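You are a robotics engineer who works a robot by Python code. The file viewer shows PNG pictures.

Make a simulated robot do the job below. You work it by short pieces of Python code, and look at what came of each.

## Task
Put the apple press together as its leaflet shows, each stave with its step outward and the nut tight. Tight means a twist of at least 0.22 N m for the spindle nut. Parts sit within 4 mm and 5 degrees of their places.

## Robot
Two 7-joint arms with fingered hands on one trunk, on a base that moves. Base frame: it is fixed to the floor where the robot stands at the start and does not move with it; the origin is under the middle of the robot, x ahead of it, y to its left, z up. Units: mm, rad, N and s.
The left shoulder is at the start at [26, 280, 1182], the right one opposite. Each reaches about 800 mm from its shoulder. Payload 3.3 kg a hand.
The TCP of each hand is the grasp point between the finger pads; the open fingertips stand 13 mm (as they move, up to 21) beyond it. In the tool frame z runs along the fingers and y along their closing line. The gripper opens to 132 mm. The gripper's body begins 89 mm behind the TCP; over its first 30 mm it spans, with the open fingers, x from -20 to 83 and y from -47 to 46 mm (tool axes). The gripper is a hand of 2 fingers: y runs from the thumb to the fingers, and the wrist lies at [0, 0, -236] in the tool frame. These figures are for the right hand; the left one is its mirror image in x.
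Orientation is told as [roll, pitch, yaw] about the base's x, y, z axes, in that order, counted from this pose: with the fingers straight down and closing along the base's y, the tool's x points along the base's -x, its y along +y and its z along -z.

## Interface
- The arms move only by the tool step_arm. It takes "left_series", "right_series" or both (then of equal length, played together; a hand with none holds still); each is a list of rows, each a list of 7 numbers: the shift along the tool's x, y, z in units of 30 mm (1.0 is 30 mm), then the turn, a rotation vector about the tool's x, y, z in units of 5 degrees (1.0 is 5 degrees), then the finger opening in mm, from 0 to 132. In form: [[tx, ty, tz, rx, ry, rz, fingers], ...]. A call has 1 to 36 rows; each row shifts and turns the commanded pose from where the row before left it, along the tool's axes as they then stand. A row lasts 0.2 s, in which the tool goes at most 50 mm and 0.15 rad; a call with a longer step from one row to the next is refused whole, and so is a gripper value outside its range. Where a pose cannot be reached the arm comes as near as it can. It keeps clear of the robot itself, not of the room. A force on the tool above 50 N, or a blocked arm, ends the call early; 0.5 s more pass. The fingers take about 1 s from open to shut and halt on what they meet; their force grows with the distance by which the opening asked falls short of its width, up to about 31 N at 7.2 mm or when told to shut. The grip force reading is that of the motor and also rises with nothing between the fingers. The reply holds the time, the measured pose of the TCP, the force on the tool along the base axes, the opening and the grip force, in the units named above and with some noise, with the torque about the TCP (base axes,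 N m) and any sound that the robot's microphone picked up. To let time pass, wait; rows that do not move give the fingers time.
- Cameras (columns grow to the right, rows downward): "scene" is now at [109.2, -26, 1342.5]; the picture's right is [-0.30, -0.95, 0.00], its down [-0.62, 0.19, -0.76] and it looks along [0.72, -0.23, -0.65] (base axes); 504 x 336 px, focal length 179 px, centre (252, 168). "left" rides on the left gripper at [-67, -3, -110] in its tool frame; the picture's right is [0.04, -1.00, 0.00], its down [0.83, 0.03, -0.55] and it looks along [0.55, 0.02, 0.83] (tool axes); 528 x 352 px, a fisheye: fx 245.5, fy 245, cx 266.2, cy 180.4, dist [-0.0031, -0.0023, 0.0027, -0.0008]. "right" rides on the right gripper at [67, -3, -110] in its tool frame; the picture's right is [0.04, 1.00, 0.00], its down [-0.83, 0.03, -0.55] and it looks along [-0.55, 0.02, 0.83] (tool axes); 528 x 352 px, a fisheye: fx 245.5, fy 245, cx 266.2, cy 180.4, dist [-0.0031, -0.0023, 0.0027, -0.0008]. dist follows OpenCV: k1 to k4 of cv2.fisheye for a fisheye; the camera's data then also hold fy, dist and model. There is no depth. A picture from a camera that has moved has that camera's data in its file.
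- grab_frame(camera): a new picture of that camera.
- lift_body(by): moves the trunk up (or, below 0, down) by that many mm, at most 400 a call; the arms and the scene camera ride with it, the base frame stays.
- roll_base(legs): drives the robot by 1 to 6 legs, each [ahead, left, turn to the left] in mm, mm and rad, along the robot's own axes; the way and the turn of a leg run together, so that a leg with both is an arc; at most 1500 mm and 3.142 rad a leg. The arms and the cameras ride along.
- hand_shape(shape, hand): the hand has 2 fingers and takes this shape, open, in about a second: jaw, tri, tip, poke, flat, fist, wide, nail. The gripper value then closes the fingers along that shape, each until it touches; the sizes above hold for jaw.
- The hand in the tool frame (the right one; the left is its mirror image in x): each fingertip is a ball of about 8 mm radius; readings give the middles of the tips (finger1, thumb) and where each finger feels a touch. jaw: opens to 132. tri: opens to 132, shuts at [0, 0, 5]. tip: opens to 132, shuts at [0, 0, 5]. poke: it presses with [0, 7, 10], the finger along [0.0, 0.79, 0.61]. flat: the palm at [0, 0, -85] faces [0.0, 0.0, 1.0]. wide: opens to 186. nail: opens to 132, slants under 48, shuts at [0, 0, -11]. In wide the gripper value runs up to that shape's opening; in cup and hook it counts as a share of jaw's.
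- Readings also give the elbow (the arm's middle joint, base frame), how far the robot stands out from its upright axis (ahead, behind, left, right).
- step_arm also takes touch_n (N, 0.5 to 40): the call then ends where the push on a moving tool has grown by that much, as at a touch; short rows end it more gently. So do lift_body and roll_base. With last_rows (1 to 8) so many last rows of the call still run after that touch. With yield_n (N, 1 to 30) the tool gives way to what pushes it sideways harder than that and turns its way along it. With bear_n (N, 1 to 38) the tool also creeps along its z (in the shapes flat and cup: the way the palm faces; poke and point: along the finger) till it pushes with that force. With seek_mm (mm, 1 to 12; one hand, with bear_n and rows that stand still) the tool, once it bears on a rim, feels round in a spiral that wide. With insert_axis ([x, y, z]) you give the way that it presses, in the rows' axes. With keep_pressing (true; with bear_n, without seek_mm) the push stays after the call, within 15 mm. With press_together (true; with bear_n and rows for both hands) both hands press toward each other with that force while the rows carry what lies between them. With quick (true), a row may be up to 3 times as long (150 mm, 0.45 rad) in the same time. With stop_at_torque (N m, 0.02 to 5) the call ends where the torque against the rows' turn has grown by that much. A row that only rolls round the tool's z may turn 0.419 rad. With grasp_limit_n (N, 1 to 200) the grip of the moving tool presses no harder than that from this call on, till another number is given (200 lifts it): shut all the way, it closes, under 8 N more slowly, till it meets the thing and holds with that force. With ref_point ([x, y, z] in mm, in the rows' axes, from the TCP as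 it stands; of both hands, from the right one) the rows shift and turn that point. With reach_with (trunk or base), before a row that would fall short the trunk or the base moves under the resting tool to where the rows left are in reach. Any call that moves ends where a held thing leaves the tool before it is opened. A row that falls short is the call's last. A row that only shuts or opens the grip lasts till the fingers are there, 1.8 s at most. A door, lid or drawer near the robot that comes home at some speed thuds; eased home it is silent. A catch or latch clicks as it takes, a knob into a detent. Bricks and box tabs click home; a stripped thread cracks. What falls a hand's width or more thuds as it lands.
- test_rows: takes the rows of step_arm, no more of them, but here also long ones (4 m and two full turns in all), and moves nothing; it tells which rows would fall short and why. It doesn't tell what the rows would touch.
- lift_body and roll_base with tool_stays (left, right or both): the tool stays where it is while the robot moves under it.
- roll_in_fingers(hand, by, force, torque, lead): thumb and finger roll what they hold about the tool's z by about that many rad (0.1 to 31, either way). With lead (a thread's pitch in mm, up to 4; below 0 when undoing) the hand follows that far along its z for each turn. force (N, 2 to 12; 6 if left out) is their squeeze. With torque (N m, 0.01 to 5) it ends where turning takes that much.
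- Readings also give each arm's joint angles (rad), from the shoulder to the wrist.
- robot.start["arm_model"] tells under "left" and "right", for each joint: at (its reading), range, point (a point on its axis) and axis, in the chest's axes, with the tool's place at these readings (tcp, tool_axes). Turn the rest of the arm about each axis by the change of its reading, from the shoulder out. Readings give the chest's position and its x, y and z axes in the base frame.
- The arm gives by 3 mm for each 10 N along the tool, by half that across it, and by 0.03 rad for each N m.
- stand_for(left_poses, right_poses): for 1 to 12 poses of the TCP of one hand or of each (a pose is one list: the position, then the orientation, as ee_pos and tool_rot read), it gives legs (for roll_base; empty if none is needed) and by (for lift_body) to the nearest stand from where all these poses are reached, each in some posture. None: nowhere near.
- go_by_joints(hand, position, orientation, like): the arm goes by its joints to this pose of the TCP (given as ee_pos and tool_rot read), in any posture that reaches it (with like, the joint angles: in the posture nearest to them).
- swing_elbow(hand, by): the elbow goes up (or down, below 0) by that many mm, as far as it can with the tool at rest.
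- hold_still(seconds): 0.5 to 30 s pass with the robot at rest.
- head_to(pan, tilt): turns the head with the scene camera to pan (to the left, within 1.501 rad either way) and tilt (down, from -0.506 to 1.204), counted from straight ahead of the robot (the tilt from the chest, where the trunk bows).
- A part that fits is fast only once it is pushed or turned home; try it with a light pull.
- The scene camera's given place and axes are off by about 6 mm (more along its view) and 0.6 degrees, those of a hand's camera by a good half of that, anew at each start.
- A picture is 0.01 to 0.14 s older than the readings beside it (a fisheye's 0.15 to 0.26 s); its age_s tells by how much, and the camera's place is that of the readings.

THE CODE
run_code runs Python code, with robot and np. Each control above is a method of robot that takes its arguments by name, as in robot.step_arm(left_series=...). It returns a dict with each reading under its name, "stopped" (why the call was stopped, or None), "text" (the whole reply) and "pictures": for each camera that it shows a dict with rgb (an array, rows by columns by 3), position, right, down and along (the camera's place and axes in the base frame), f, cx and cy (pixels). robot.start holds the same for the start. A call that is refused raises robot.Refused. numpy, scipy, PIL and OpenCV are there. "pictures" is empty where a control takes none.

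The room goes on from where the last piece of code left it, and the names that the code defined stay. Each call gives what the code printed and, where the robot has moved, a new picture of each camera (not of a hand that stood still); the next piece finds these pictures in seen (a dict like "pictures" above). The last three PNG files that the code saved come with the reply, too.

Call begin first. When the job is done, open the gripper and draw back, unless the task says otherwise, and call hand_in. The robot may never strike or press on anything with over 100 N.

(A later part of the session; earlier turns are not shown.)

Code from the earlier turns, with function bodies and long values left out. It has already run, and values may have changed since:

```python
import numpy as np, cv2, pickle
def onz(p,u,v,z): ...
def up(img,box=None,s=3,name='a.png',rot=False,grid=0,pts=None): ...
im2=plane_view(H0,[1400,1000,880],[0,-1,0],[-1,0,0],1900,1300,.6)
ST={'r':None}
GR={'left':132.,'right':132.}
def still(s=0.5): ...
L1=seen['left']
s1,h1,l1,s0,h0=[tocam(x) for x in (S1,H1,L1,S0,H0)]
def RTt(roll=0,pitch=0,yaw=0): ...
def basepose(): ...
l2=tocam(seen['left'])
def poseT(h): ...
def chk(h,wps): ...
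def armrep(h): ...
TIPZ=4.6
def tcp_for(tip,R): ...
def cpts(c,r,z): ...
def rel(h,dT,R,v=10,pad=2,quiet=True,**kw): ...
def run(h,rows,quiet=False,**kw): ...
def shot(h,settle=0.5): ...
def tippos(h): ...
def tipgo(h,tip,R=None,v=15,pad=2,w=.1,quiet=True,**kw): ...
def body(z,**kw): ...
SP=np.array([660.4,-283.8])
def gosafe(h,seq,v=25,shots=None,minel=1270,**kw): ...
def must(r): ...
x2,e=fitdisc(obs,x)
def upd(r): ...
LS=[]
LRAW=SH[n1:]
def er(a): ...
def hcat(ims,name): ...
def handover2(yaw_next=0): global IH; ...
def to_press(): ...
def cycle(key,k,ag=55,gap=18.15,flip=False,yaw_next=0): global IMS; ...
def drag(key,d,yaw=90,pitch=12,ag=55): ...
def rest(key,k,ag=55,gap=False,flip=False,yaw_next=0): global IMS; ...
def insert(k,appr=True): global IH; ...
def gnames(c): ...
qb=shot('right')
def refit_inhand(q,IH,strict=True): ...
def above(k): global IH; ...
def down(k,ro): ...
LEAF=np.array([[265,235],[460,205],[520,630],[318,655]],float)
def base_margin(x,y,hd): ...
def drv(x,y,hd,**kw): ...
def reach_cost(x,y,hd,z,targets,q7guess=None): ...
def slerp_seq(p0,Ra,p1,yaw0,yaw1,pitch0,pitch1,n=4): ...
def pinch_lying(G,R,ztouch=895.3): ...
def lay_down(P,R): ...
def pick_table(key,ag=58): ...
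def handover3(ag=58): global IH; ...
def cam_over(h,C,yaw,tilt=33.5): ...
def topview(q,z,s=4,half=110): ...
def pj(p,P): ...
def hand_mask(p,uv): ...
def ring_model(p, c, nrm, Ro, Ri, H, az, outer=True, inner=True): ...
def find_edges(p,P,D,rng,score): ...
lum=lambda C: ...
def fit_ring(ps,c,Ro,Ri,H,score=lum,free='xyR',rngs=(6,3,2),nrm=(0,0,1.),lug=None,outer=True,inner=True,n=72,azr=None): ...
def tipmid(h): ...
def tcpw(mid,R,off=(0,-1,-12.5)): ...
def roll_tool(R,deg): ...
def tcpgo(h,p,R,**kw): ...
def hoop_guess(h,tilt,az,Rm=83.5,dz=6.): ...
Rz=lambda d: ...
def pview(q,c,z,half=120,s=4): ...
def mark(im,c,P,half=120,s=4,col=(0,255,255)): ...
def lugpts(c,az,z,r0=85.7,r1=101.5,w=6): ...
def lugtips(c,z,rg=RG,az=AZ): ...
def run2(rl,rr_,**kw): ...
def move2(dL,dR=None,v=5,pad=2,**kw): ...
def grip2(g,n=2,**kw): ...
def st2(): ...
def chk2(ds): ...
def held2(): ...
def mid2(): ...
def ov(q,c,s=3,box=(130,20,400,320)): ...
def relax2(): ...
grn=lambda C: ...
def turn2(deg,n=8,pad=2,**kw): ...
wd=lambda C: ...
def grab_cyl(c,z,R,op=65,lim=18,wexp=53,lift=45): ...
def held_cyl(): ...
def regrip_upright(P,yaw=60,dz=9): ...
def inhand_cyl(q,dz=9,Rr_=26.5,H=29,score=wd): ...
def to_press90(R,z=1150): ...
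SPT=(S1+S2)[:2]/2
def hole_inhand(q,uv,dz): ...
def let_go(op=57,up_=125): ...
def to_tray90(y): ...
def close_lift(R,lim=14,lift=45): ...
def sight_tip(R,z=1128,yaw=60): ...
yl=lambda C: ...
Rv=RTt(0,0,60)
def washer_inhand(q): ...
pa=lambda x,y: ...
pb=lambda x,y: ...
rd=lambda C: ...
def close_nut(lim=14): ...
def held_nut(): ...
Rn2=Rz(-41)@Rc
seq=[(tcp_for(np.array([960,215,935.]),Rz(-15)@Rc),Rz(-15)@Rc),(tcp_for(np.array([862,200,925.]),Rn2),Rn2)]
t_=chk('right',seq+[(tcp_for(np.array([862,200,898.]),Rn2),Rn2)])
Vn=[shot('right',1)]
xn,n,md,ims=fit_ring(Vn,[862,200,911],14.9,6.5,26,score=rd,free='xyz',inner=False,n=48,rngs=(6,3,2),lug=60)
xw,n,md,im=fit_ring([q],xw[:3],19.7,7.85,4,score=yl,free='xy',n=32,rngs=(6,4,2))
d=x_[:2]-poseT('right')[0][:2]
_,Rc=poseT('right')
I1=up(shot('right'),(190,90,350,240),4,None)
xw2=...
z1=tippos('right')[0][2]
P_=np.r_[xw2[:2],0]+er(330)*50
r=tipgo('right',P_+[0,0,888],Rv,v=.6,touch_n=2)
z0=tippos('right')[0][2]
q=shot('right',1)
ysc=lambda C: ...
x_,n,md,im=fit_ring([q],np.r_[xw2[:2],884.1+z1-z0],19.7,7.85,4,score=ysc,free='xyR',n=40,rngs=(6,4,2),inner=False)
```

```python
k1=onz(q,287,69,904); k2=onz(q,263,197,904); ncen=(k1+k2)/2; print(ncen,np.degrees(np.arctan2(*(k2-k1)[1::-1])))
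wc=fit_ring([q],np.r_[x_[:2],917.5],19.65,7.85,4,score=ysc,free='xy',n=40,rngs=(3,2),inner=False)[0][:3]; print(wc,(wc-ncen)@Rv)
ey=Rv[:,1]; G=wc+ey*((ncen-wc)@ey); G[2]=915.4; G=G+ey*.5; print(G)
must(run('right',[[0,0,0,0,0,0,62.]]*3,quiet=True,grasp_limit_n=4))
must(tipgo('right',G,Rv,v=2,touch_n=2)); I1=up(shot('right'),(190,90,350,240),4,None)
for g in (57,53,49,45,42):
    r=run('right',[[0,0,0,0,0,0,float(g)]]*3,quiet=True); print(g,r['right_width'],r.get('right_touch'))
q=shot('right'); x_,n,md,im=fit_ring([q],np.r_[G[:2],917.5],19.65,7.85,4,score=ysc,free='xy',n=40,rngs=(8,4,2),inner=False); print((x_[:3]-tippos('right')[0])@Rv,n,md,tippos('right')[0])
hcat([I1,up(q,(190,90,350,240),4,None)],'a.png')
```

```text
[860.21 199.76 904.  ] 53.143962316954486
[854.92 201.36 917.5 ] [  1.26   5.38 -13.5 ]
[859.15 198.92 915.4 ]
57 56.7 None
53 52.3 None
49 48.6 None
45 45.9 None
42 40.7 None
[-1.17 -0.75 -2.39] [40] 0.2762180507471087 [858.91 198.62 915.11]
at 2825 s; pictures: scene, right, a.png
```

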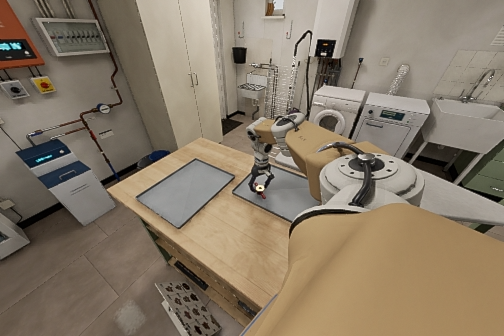

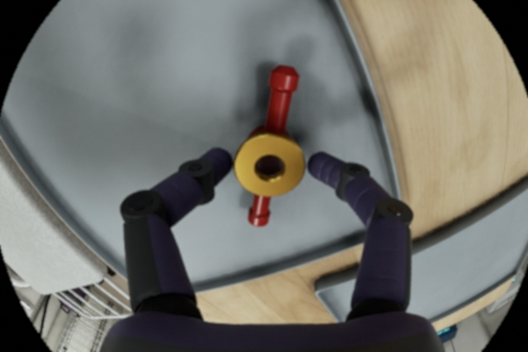

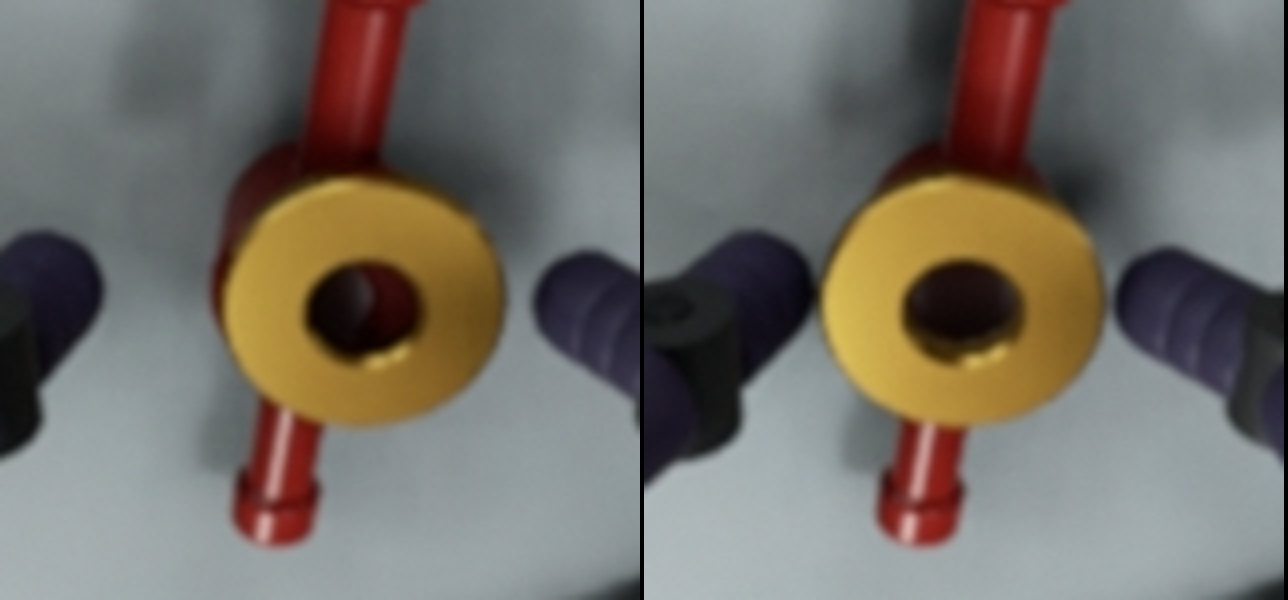

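```python
_,Rc=poseT('right'); must(rel('right',Rc[:,0]*-.9,Rc,v=1))
for g in (37,33): r=run('right',[[0,0,0,0,0,0,float(g)]]*3,quiet=True,grasp_limit_n=5); print(g,r['right_width'],r['right_gripper_force'],r['right_fingertips'],r.get('right_touch'))
r=run('right',[[0,0,0,0,0,0,26.]]*3,quiet=True,grasp_limit_n=9); print(r['right_width'],r['right_gripper_force'],r['right_fingertips'],r.get('right_touch'))
r=must(rel('right',[0,0,8],Rc,v=2)); print(r['right_width'],r.get('right_touch')); I1=up(shot('right'),(190,90,350,240),4,None)
g0=GR['right']; rows=[[.3,0,0,0,0,0,g0],[-.3,0,0,0,0,0,g0],[0,.3,0,0,0,0,g0],[0,-.3,0,0,0,0,g0],[0,0,-.6,0,0,0,g0],[0,0,.6,0,0,0,g0]]*2+[[0,0,0,0,0,0,g0]]*2
r=run('right',rows,quiet=True); still(4); r=ST['r']; print(r['stopped'],r['right_width'],r.get('right_touch'))
q=shot('right'); hcat([I1,up(q,(190,90,350,240),4,None)],'a.png')
```

```text
37 37.1 0.1 [[1.1, 27.0, 5.3], [-0.1, -27.5, 5.1]] None
33 33.0 2.1 [[0.2, 24.5, 5.1], [0.2, -24.0, 5.1]] [[-0.2, 18.3, 4.9], [0.1, -18.3, 5.0]]
32.9 8.9 [[-0.5, 23.6, 5.1], [-0.2, -24.9, 3.7]] [[0.4, 18.3, 5.3], [-0.4, -18.7, 3.7]]
32.9 [[-0.5, 17.8, 5.4], [-0.3, -19.3, 4.3]]
None 32.9 [[0.7, 17.9, 4.8], [0.0, -18.8, 4.1]]
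at 2838 s; pictures: scene, right, a.png
```

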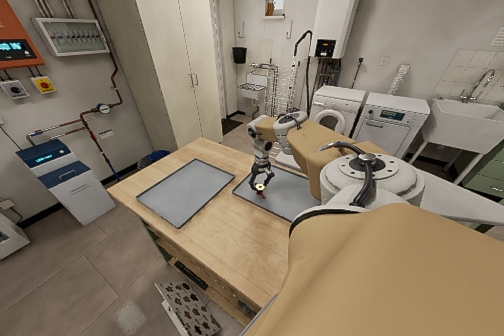

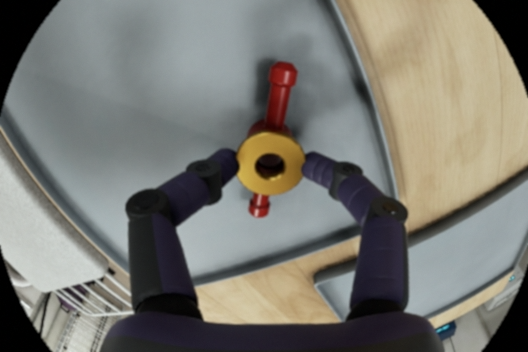

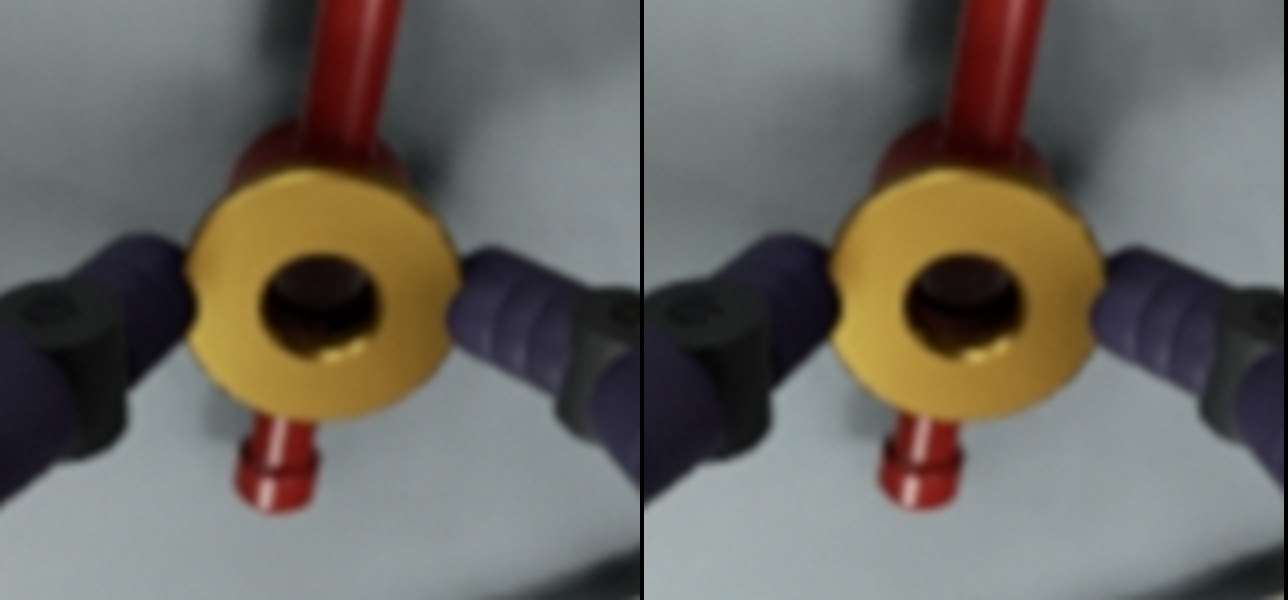

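```python
def held_w():
    t=ST['r'].get('right_touch'); assert t and all(x_ is not None for x_ in t) and 34<t[0][1]-t[1][1]<41, t
tp=q['tcp']+TIPZ*q['Rt'][:,2]; x_,n,md,im=fit_ring([q],tp+[0,0,2.2],19.65,7.85,4,score=ysc,free='xy',n=40,rngs=(4,2),inner=False); offw=np.r_[(x_[:3]-tp)[:2],0]; print(offw,n,md)
to_press90(Rv,1146); held_w(); IMS=[]
qs,bx=sight_tip(Rv,1122); print(bx,ST['r']['right_touch']); hcat(IMS+[up(qs,(190,40,350,240),3,None)],'a.png')
```

```text
[ 0.53 -0.03  0.  ] [31] 0.20482053560889746
right t 2839.5 pos [ 858.44  197.76 1024.  ] rpy [ 0.1 -0.1 60. ] F [ 0.9  0.4 -0.4] M [-0.01 -0.01 -0.01] w 32.9 gf 9.2 STOP: None
   q [ 1.6   1.14 -1.78  0.85 -1.43  0.13  0.24] elbow [ 758.   16. 1358.] chest z 1357.4
right t 2842.2 pos [ 756.1   218.65 1148.9 ] rpy [ 0.1 -0.1 60. ] F [ 0.   0.4 -0.9] M [ 0.02  0.   -0.01] w 32.9 gf 9.4 STOP: None
   q [ 2.32  1.02 -2.39  1.41 -1.48  0.38  0.77] elbow [ 745.    8. 1462.] chest z 1357.9
base [ 143.5 -517.6   89.9] STOP None
base [ 124.4 -648.4   89.9] STOP None
(244, 57, 294, 107) [[0.0, 17.8, 4.4], [0.0, -19.7, 3.8]]
at 2851 s; pictures: scene, right, left, a.png
```

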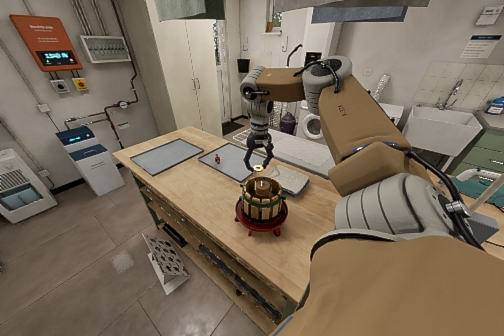

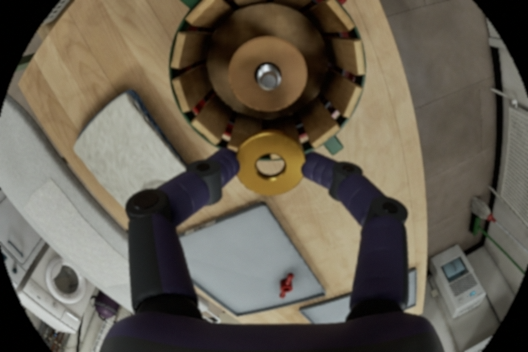

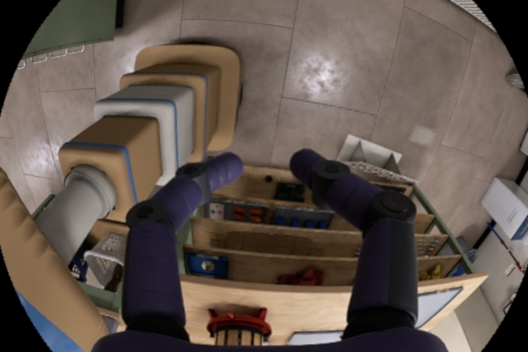

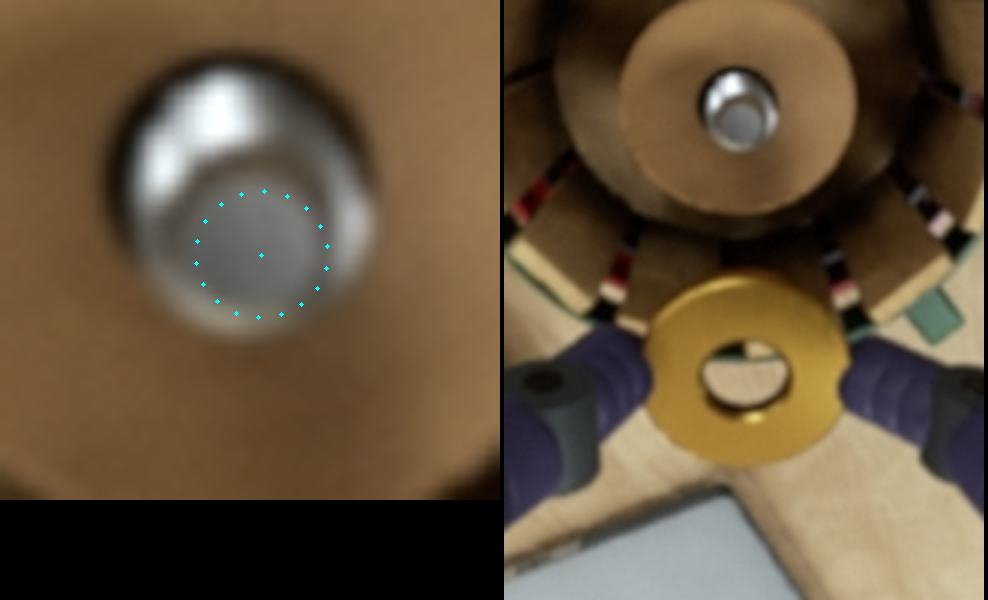

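```python
S_=onz(qs,244+25.1-.5,57+24.4-.5,1098.3); print(S_)
must(tipgo('right',np.r_[S_[:2],1116]-offw,Rv,v=5,touch_n=2)); shot('right')
must(tipgo('right',np.r_[S_[:2],1096.3]-offw,Rv,v=1,touch_n=2)); q=shot('right'); held_w()
hcat([up(q,(230,125,310,205),10,None)],'a.png')
```

```text
[ 660.93 -286.39 1098.3 ]
at 2860 s; pictures: scene, right, a.png
```

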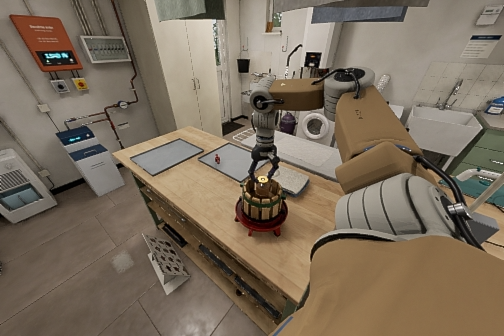

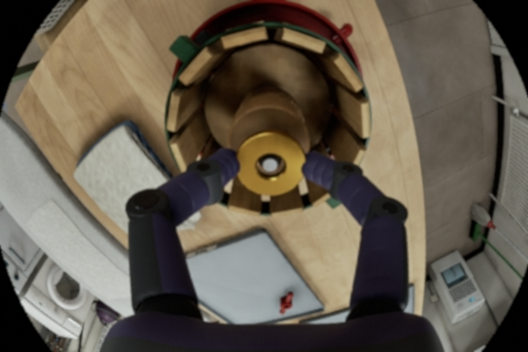

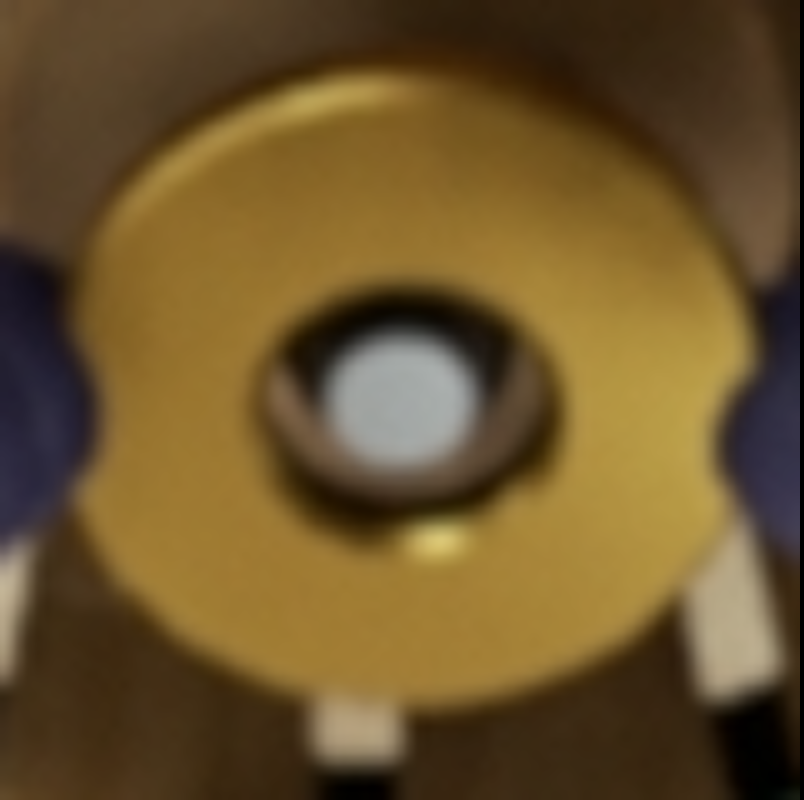

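```python
_,Rc=poseT('right'); must(rel('right',Rc[:,0]*.6-Rc[:,1]*.4,Rc,v=1))
r=rel('right',[0,0,-22],Rc,v=.7,touch_n=2); print(tippos('right')[0],r.get('right_touch')); q=shot('right')
hcat([up(q,(210,105,330,235),6,None)],'a.png')
```

```text
right t 2865.4 pos [ 659.98 -285.49 1086.6 ] rpy [ 0.1  0.2 60.1] F [ 0.8  0.1 -0.7] M [ 0.02 -0.03 -0.03] w 32.4 gf 8.7 STOP: stopped in row 23 (right hand): the force on the tool changed by as much as was asked; the commanded pose now lies on the row's line, as far along as the tool got
[ 659.97 -285.5  1082.  ] [[-0.6, 18.9, 5.5], [0.2, -18.1, 4.7]]
at 2866 s; pictures: scene, right, a.png
```

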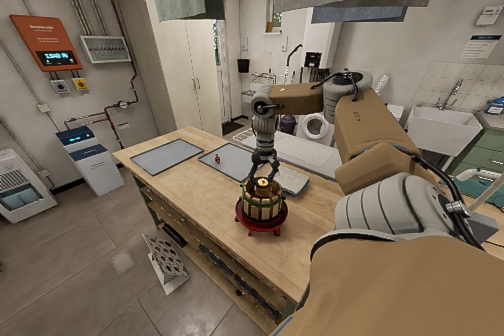

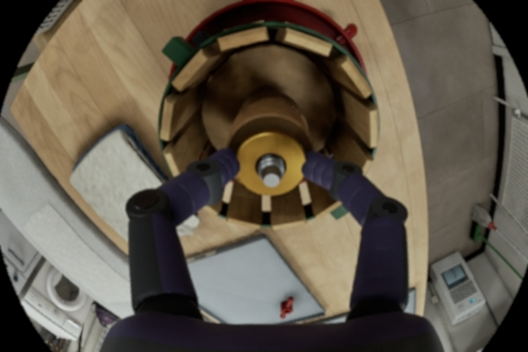

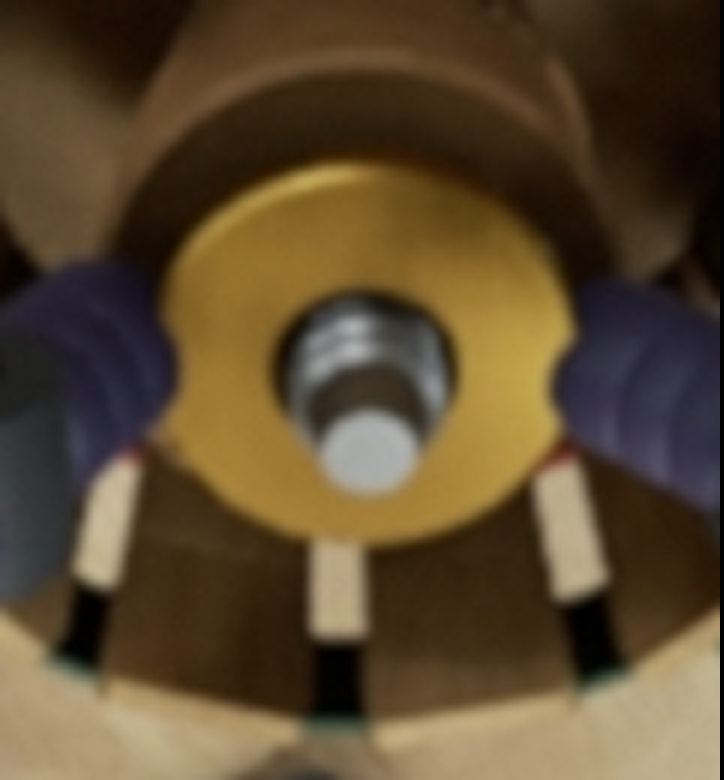

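```python
import inspect
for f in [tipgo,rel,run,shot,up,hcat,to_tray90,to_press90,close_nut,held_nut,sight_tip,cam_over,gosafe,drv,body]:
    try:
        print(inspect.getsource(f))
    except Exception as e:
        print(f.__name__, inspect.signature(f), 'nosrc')
print(poseT('right'), tippos('right'))
```

```text
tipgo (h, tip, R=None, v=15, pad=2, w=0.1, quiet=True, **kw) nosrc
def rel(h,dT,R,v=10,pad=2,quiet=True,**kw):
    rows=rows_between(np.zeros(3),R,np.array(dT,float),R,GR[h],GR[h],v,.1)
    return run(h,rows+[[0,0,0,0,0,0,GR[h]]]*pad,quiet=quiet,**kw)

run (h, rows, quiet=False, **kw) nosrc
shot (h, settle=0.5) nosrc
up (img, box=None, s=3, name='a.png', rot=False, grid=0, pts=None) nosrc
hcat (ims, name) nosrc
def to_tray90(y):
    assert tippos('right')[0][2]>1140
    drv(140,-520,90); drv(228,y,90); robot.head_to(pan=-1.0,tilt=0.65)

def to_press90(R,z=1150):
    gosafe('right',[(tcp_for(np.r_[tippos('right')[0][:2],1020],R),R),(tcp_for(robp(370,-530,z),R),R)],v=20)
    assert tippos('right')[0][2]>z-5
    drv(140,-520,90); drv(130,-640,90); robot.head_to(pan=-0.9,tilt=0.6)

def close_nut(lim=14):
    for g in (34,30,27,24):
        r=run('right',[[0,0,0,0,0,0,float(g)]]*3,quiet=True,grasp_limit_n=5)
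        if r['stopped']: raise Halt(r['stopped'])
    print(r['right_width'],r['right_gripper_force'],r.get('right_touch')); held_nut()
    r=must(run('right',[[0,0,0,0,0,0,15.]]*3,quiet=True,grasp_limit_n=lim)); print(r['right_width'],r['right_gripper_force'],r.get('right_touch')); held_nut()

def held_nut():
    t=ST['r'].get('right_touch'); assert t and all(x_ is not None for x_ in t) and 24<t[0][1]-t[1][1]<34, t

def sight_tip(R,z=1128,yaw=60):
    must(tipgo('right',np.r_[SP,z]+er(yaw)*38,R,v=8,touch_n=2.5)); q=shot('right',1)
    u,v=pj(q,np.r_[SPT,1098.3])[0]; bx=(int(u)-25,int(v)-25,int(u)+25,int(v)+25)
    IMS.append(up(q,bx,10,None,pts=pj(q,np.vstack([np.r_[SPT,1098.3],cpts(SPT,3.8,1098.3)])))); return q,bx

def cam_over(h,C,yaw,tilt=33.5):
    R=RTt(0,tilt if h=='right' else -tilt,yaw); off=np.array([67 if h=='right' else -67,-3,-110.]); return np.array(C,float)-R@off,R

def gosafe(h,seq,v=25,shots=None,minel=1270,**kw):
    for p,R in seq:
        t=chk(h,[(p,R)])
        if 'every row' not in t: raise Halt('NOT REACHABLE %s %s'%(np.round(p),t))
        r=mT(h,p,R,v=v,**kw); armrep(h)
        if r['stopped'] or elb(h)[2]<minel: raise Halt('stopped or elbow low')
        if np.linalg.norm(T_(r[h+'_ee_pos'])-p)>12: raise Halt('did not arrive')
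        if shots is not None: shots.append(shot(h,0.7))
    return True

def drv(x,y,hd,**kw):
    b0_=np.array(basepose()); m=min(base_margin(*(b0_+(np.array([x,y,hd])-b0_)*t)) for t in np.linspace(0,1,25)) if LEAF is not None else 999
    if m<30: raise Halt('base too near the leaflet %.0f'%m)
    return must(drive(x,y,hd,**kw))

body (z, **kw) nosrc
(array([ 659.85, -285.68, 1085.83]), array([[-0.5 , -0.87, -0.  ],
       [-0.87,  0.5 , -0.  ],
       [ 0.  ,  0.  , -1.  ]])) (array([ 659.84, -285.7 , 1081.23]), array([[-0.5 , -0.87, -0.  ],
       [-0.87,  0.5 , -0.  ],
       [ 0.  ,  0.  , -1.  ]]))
at 2866 s; pictures: none, as the robot has not moved
```

```python
print(GR, ST['r']['right_width'])
for g in (38,42,48):
    r=run('right',[[0,0,0,0,0,0,float(g)]]*4,quiet=True)
    print(g,r['stopped'],r['right_width'],r.get('right_touch'),r['text'][-200:] if 'sound' in r['text'] or 'hear' in r['text'] else '')
q=shot('right',0.7)
up(q,None,2,'a.png')
```

```text
{'left': 25.0, 'right': 26.0} 32.4
38 None 37.9 None 
42 None 41.6 None 
48 None 47.7 None
at 2870 s; pictures: scene, right, a.png
```

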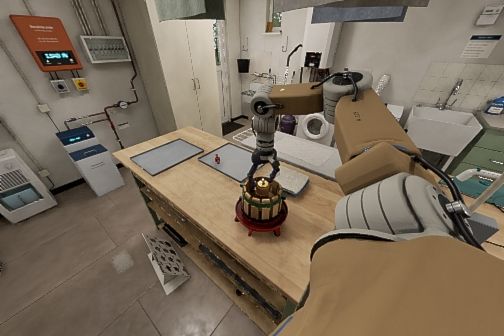

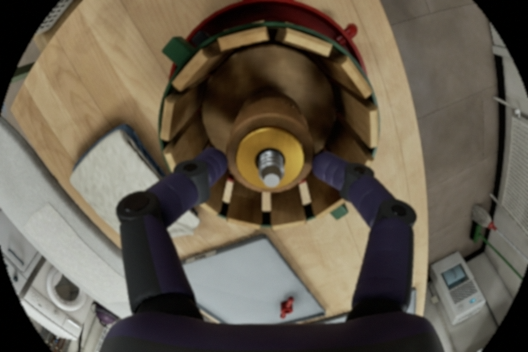

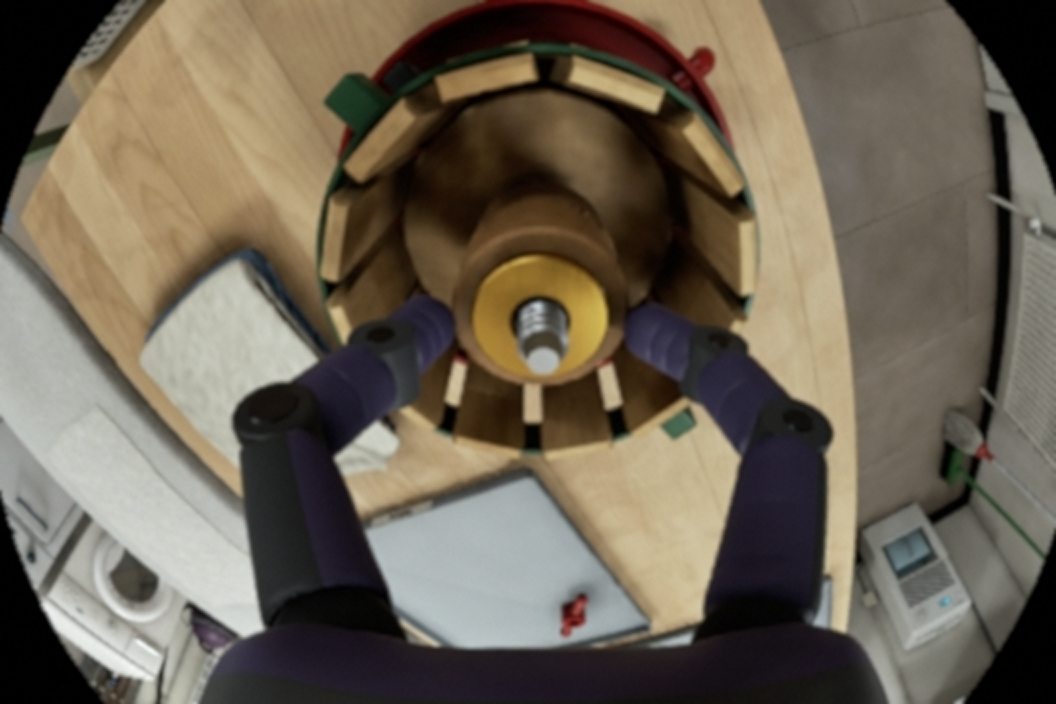

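```python
R=poseT('right')[1]
must(tipgo('right',np.r_[tippos('right')[0][:2],1115],Rv,v=6))
q1=shot('right',0.7)
must(tipgo('right',np.r_[SP,1128]+er(60)*45,Rv,v=8,touch_n=2.5))
q2=shot('right',0.7)
ims=[]
for q in (q1,q2):
    u,v=pj(q,np.r_[SPT,1080])[0]; bx=(int(u)-55,int(v)-55,int(u)+55,int(v)+55)
    ims.append(up(q,bx,7,None,pts=pj(q,np.vstack([cpts(SPT,17,1073),cpts(SPT,3.8,1098.3)]))))
hcat(ims,'a.png')
```

```text
at 2876 s; pictures: scene, right, a.png
```

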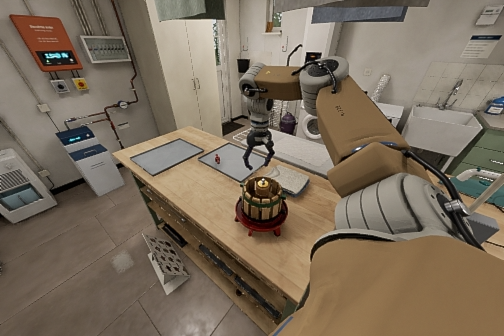

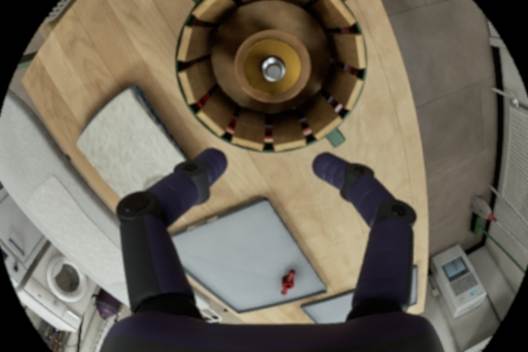

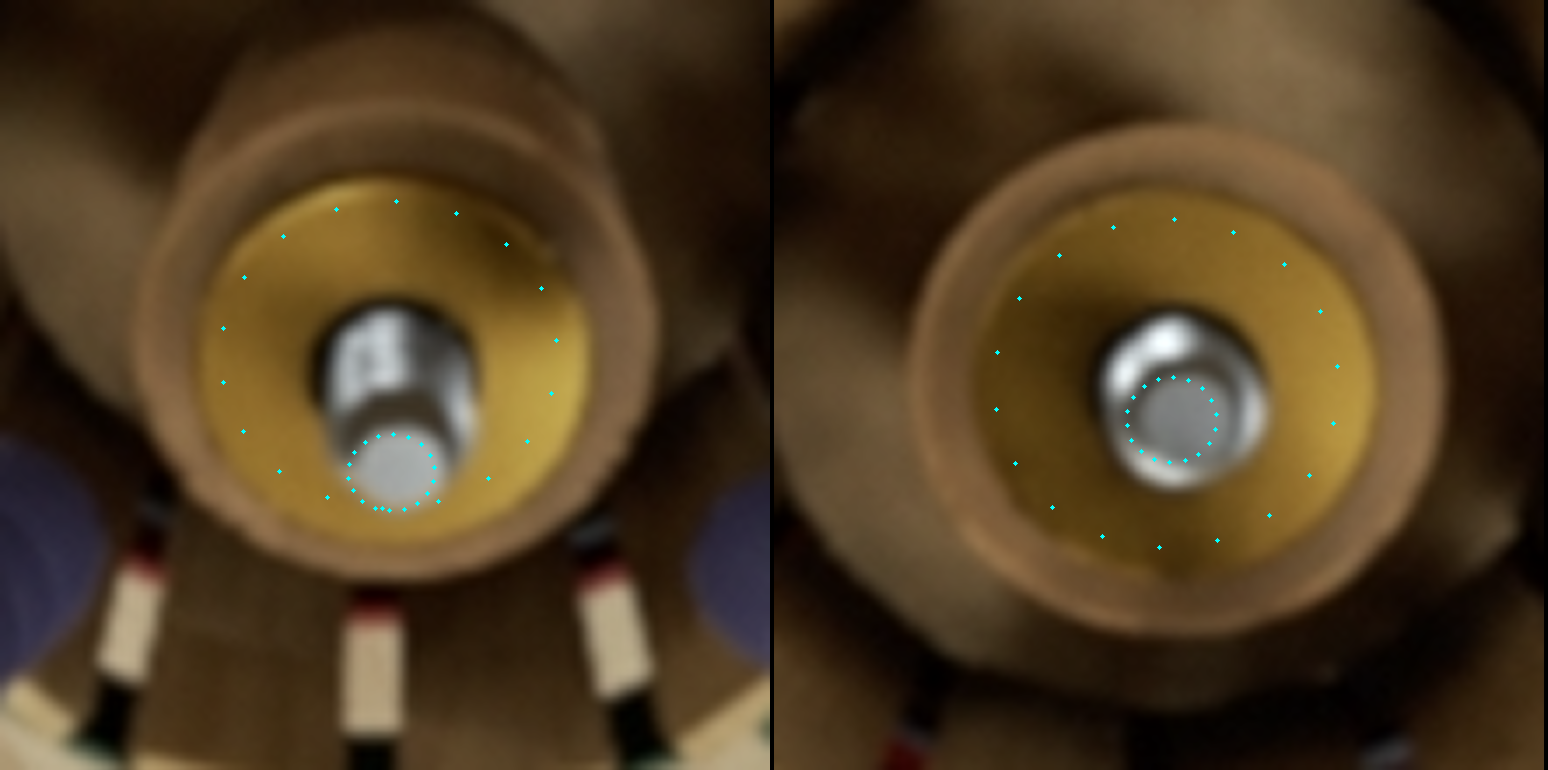

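```python
must(tipgo('right',np.r_[SP,1128]-er(60)*25,Rv,v=10,touch_n=2.5))
q3=shot('right',0.7)
ims=[]
for q in (q1,q2,q3):
    u,v=pj(q,np.r_[SPT,1080])[0]; bx=(int(u)-50,int(v)-50,int(u)+50,int(v)+50)
    ims.append(up(q,bx,6,None,pts=pj(q,np.vstack([cpts(SPT,20,1073),cpts(SPT,25,1070)]))))
hcat(ims,'a.png')
ye=lambda c: (c[...,0].astype(float)+c[...,1]-2*c[...,2])/(c.sum(-1)+20.)*300
for fr in ('xyzR','xyzRt'):
    try:
        x,n_,res,im=fit_ring([q1,q2,q3],np.r_[SPT,1073],20,7,2,score=ye,free=fr,inner=False,rngs=(4,2,2)); print(np.round(x,2),n_,res)
    except Exception as e: print(e)
hcat(im,'b.png')
```

```text
[ 659.45 -289.09 1080.46   17.23    7.      2.      0.      0.  ] [24, 0, 31] 0.2573158796496374
[ 658.88 -288.76 1080.71   17.86    7.      2.      0.16    0.04] [25, 1, 29] 0.22428371114288456
at 2880 s; pictures: scene, right, a.png, b.png
```

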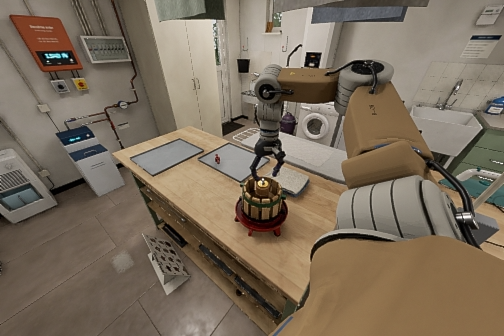

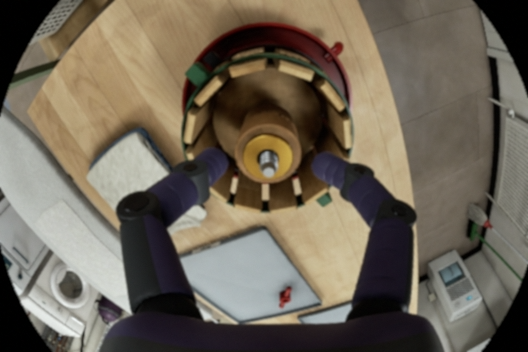

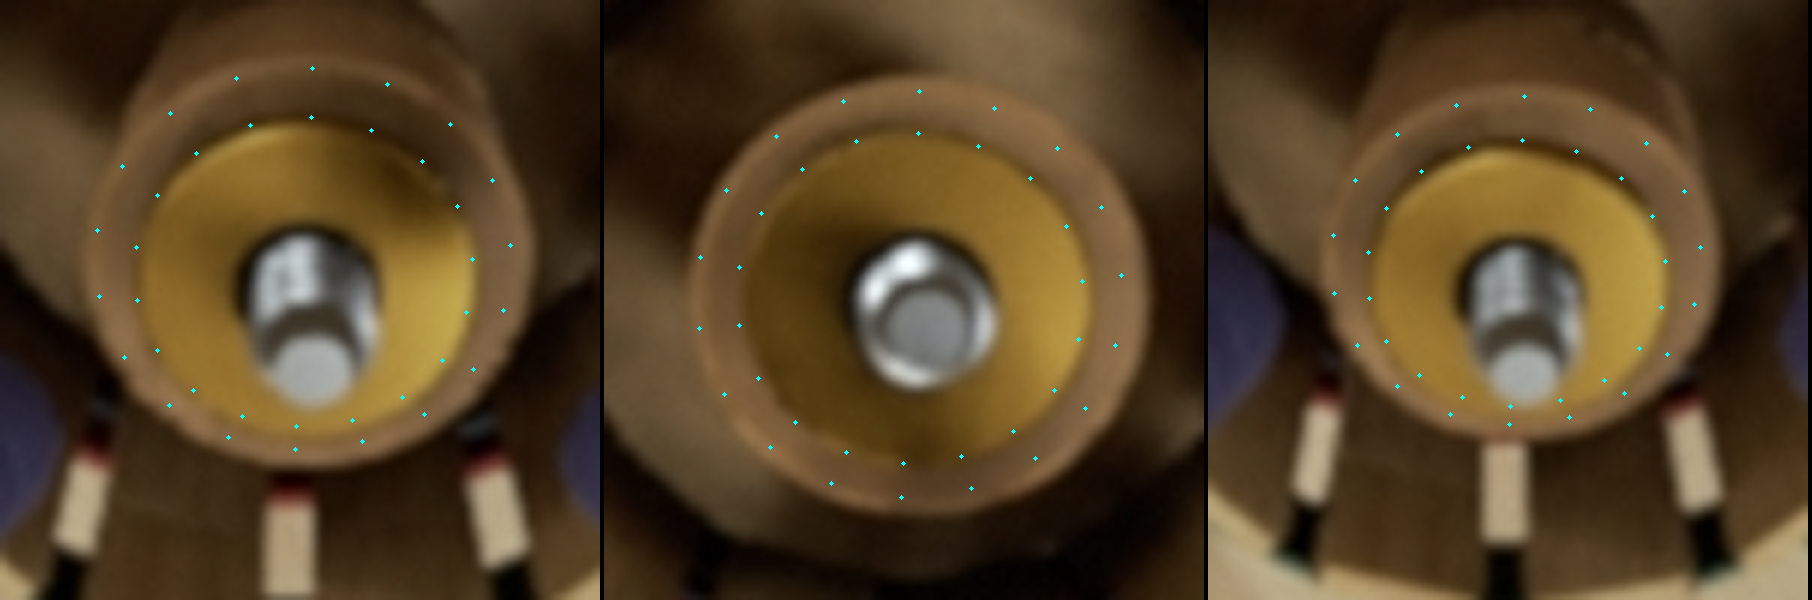

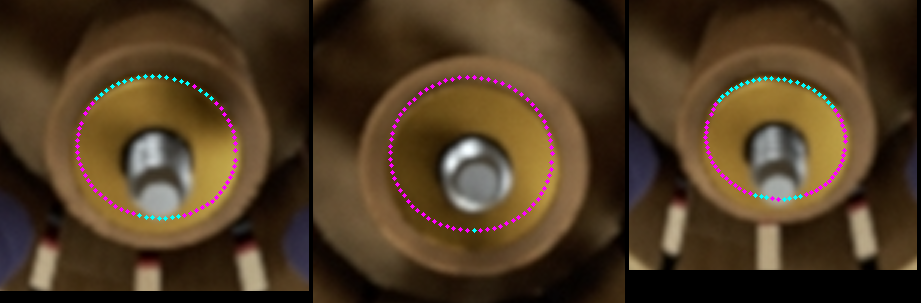

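```python
from scipy.optimize import least_squares
def contour_pts(q,c3,r0,r1,score,n=48,sign=-1):
    S=score(cv2.GaussianBlur(q['rgb'].astype(np.float32),(0,0),0.7)).astype(np.float32)
    out=[]
    for a in np.linspace(0,2*np.pi,n,endpoint=False):
        rs=np.linspace(r0,r1,60); P=np.c_[c3[0]+rs*np.cos(a),c3[1]+rs*np.sin(a),np.full(60,c3[2])]
        uv=pj(q,P).astype(np.float32); s=cv2.remap(S,uv[None,:,0],uv[None,:,1],cv2.INTER_CUBIC)[0]
        g=np.gradient(s)*sign; k=np.argmax(g); out.append(np.r_[uv[k],g[k]])
    return np.array(out)
sc=lambda c:(c[...,1]-c[...,2])/(c[...,1]+c[...,2]+5)
Q=[q1,q2,q3]
C=[contour_pts(q,np.r_[SPT,1074],16,24,sc) for q in Q]
def fitc(Q,C,x0,tilt=True):
    def fn(x):
        n=np.r_[x[4:6]*tilt,1.]; n/=np.linalg.norm(n); res=[]
        for q,c in zip(Q,C):
            for u,v,g in c:
                p1=onz(q,u,v,1000.); p0=onz(q,u,v,1100.); d=p1-p0
                t=((x[:3]-p0)@n)/(d@n); res.append(np.linalg.norm(p0+t*d-x[:3])-x[3])
        return np.r_[res,x[4:6]*0.01]
    s=least_squares(fn,x0,loss='soft_l1',f_scale=.2); return s.x,np.median(np.abs(s.fun))
print(onz(q1,266,180,1000.))
for t in (False,True): print(fitc(Q,C,np.r_[SPT,1074,19,0,0],t))
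ims=[]
for q,c in zip(Q,C):
    u,v=pj(q,np.r_[SPT,1080])[0]; bx=(int(u)-50,int(v)-50,int(u)+50,int(v)+50)
    ims.append(up(q,bx,6,None,pts=c[:,:2]))
hcat(ims,'a.png')
```

```text
[ 701.84 -210.64 1000.  ]
(array([ 659.85, -285.77, 1076.44,   20.41,    0.  ,    0.  ]), np.float64(0.46532599993486734))
(array([ 659.9 , -286.26, 1076.54,   20.13,    0.03,   -0.15]), np.float64(0.37126857619114517))
at 2880 s; pictures: a.png
```

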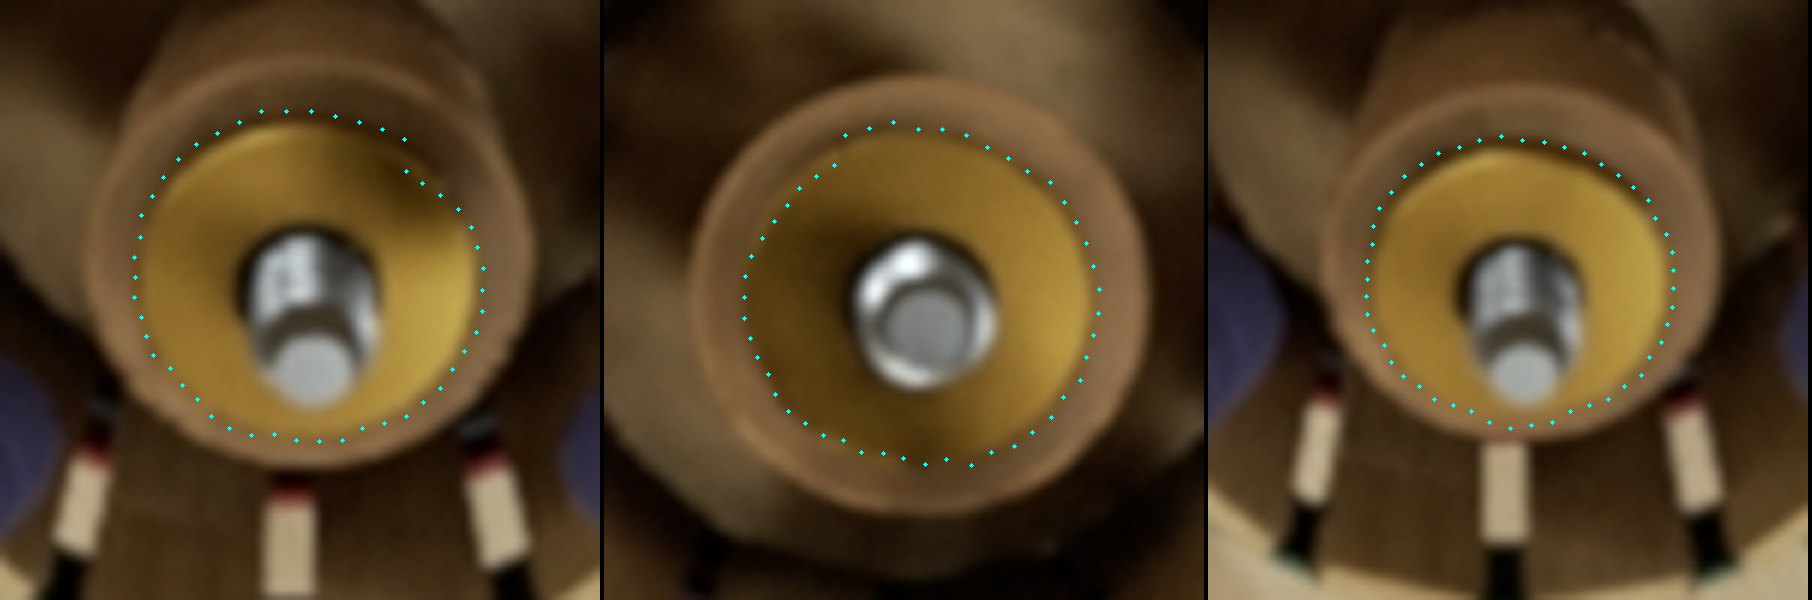

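```python
must(tipgo('right',np.r_[tippos('right')[0][:2],1155],Rv,v=10))
print(tippos('right')[0], basepose(), tippos('left')[0], LEAF)
to_tray90(-150)
print(basepose(), tippos('right')[0]); armrep('right')
```

```text
[ 648.74 -306.39 1155.13] (np.float64(124.39981670937969), np.float64(-648.1085754737957), np.float64(89.90608622618412)) [-109.65 -296.68 1154.5 ] [[265. 235.]
 [460. 205.]
 [520. 630.]
 [318. 655.]]
base [ 144.  -516.1   89.9] STOP None
base [ 225.5 -153.7   89.7] STOP None
(np.float64(225.49707459822912), np.float64(-153.65623758129925), np.float64(89.66429148330533)) [ 749.92  182.52 1156.2 ]
   q [ 2.52  1.08 -2.52  1.61 -1.49  0.38  0.87] elbow [ 758.  -27. 1471.] chest z 1357.4
at 2888 s; pictures: scene, right, left
```

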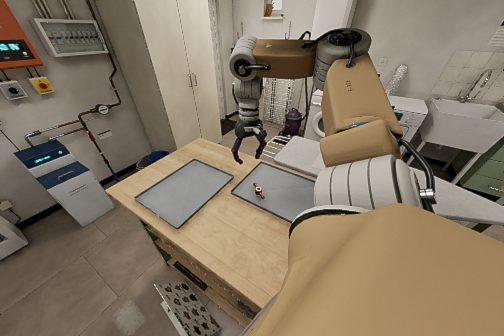

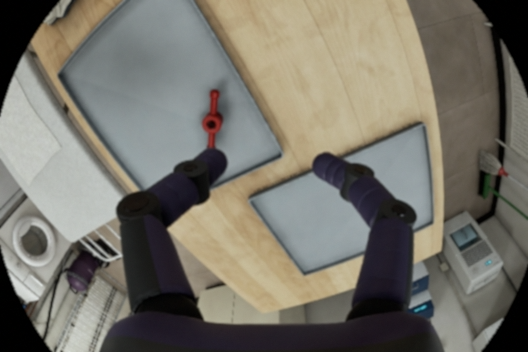

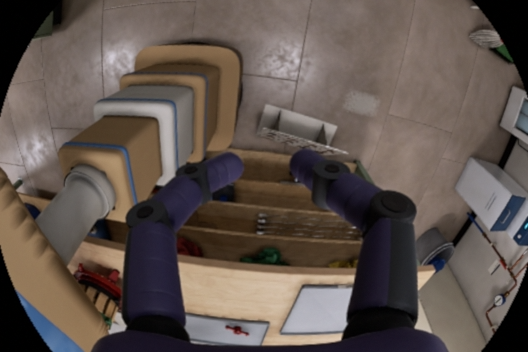

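```python
NC=np.array([860.2,199.8]); Rn=RTt(0,0,53)
gosafe('right',[(tcp_for(np.r_[NC,1020],Rn),Rn),(tcp_for(np.r_[NC,945],Rn),Rn)],v=20)
qa=shot('right',0.8)
x,n_,res,im=fit_ring([qa],np.r_[NC,913.4],14.9,6.5,26,score=rd,free='xy',inner=False,lug=53); print(np.round(x,2),n_,res)
must(tipgo('right',np.r_[NC+er(53)*35,945],Rn,v=10))
qb=shot('right',0.8)
x2,n_,res,im2=fit_ring([qb],np.r_[NC,913.4],14.9,6.5,26,score=rd,free='xy',inner=False,lug=53); print(np.round(x2,2),n_,res)
hcat(im+im2,'b.png')
ims=[]
for q in (qa,qb):
    u,v=pj(q,np.r_[NC,905])[0]; bx=(int(u)-60,max(0,int(v)-80),int(u)+60,max(0,int(v)-80)+160)
    ims.append(up(q,bx,5,None,pts=pj(q,np.vstack([cpts(x2[:2],15,913.4),np.r_[x2[:2]+er(53)*49,903],np.r_[x2[:2]-er(53)*49,903]]))))
hcat(ims,'a.png')
```

```text
right t 2889.9 pos [ 860.48  202.39 1024.9 ] rpy [-0.1  0.2 53.3] F [-0.7 -0.5  0.6] M [-0.01 -0.01  0.01] w 47.4 gf 0.1 STOP: None
   q [ 1.78  1.07 -2.23  0.87 -1.26  0.38  0.46] elbow [ 751.   24. 1374.] chest z 1357.6
right t 2891.2 pos [860.31 199.36 948.  ] rpy [-0.1  0.1 53.3] F [ 0.7 -0.1  0.1] M [-0.01  0.03 -0.01] w 47.4 gf 0.0 STOP: None
   q [ 1.51  1.01 -2.18  0.78 -1.04  0.43  0.53] elbow [ 746.   38. 1331.] chest z 1357.8
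[859.51 199.53 913.4   14.9    6.5   26.     0.    -0.  ] [57] 0.2624195940981943
Traceback (most recent call last):
  File "code240", line 6, in <module>
    must(tipgo('right',np.r_[NC+er(53)*35,945],Rn,v=10))
                             ~~^~~~~~~~~~
ValueError: operands could not be broadcast together with shapes (2,) (3,)
at 2892 s; pictures: scene, right
```

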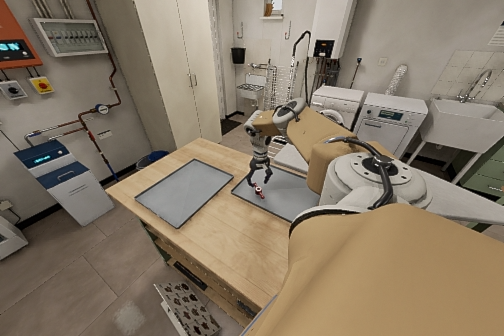

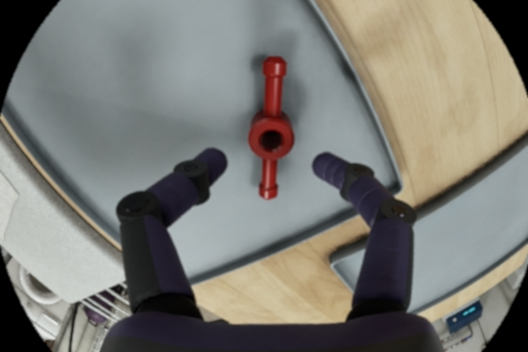

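```python
import os,glob
print(os.getcwd())
for f in sorted(glob.glob('*.png'),key=os.path.getmtime): print(f,os.path.getsize(f),end='; ')
print()
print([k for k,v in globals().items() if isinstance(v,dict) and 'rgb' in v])
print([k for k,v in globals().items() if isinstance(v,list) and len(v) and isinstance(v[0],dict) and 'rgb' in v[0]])
```

```text
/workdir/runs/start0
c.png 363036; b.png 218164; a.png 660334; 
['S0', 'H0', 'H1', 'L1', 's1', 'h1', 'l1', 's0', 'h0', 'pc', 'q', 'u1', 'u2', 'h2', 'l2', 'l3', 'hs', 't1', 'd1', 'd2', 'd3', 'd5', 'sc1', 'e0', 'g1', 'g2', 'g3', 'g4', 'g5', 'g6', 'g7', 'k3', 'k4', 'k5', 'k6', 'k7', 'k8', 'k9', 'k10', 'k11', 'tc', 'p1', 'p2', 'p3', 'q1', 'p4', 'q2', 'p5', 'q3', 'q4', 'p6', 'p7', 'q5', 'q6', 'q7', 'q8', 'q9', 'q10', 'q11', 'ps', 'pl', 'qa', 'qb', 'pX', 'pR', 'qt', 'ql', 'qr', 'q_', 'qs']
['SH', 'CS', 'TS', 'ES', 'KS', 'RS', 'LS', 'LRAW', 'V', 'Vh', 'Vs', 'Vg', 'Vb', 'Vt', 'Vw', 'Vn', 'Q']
at 2892 s; pictures: none, as the robot has not moved
```

```python
print(len(LS),len(LRAW),[p['rgb'].shape for p in LS][:3])
hcat([up(LS[i],None,1,None) for i in range(min(3,len(LS)))],'a.png')
hcat([up(p,None,1,None) for p in (L1,l1,l2)],'b.png')
```

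```text
8 8 [(352, 528, 3), (352, 528, 3), (352, 528, 3)]
at 2892 s; pictures: a.png, b.png
```

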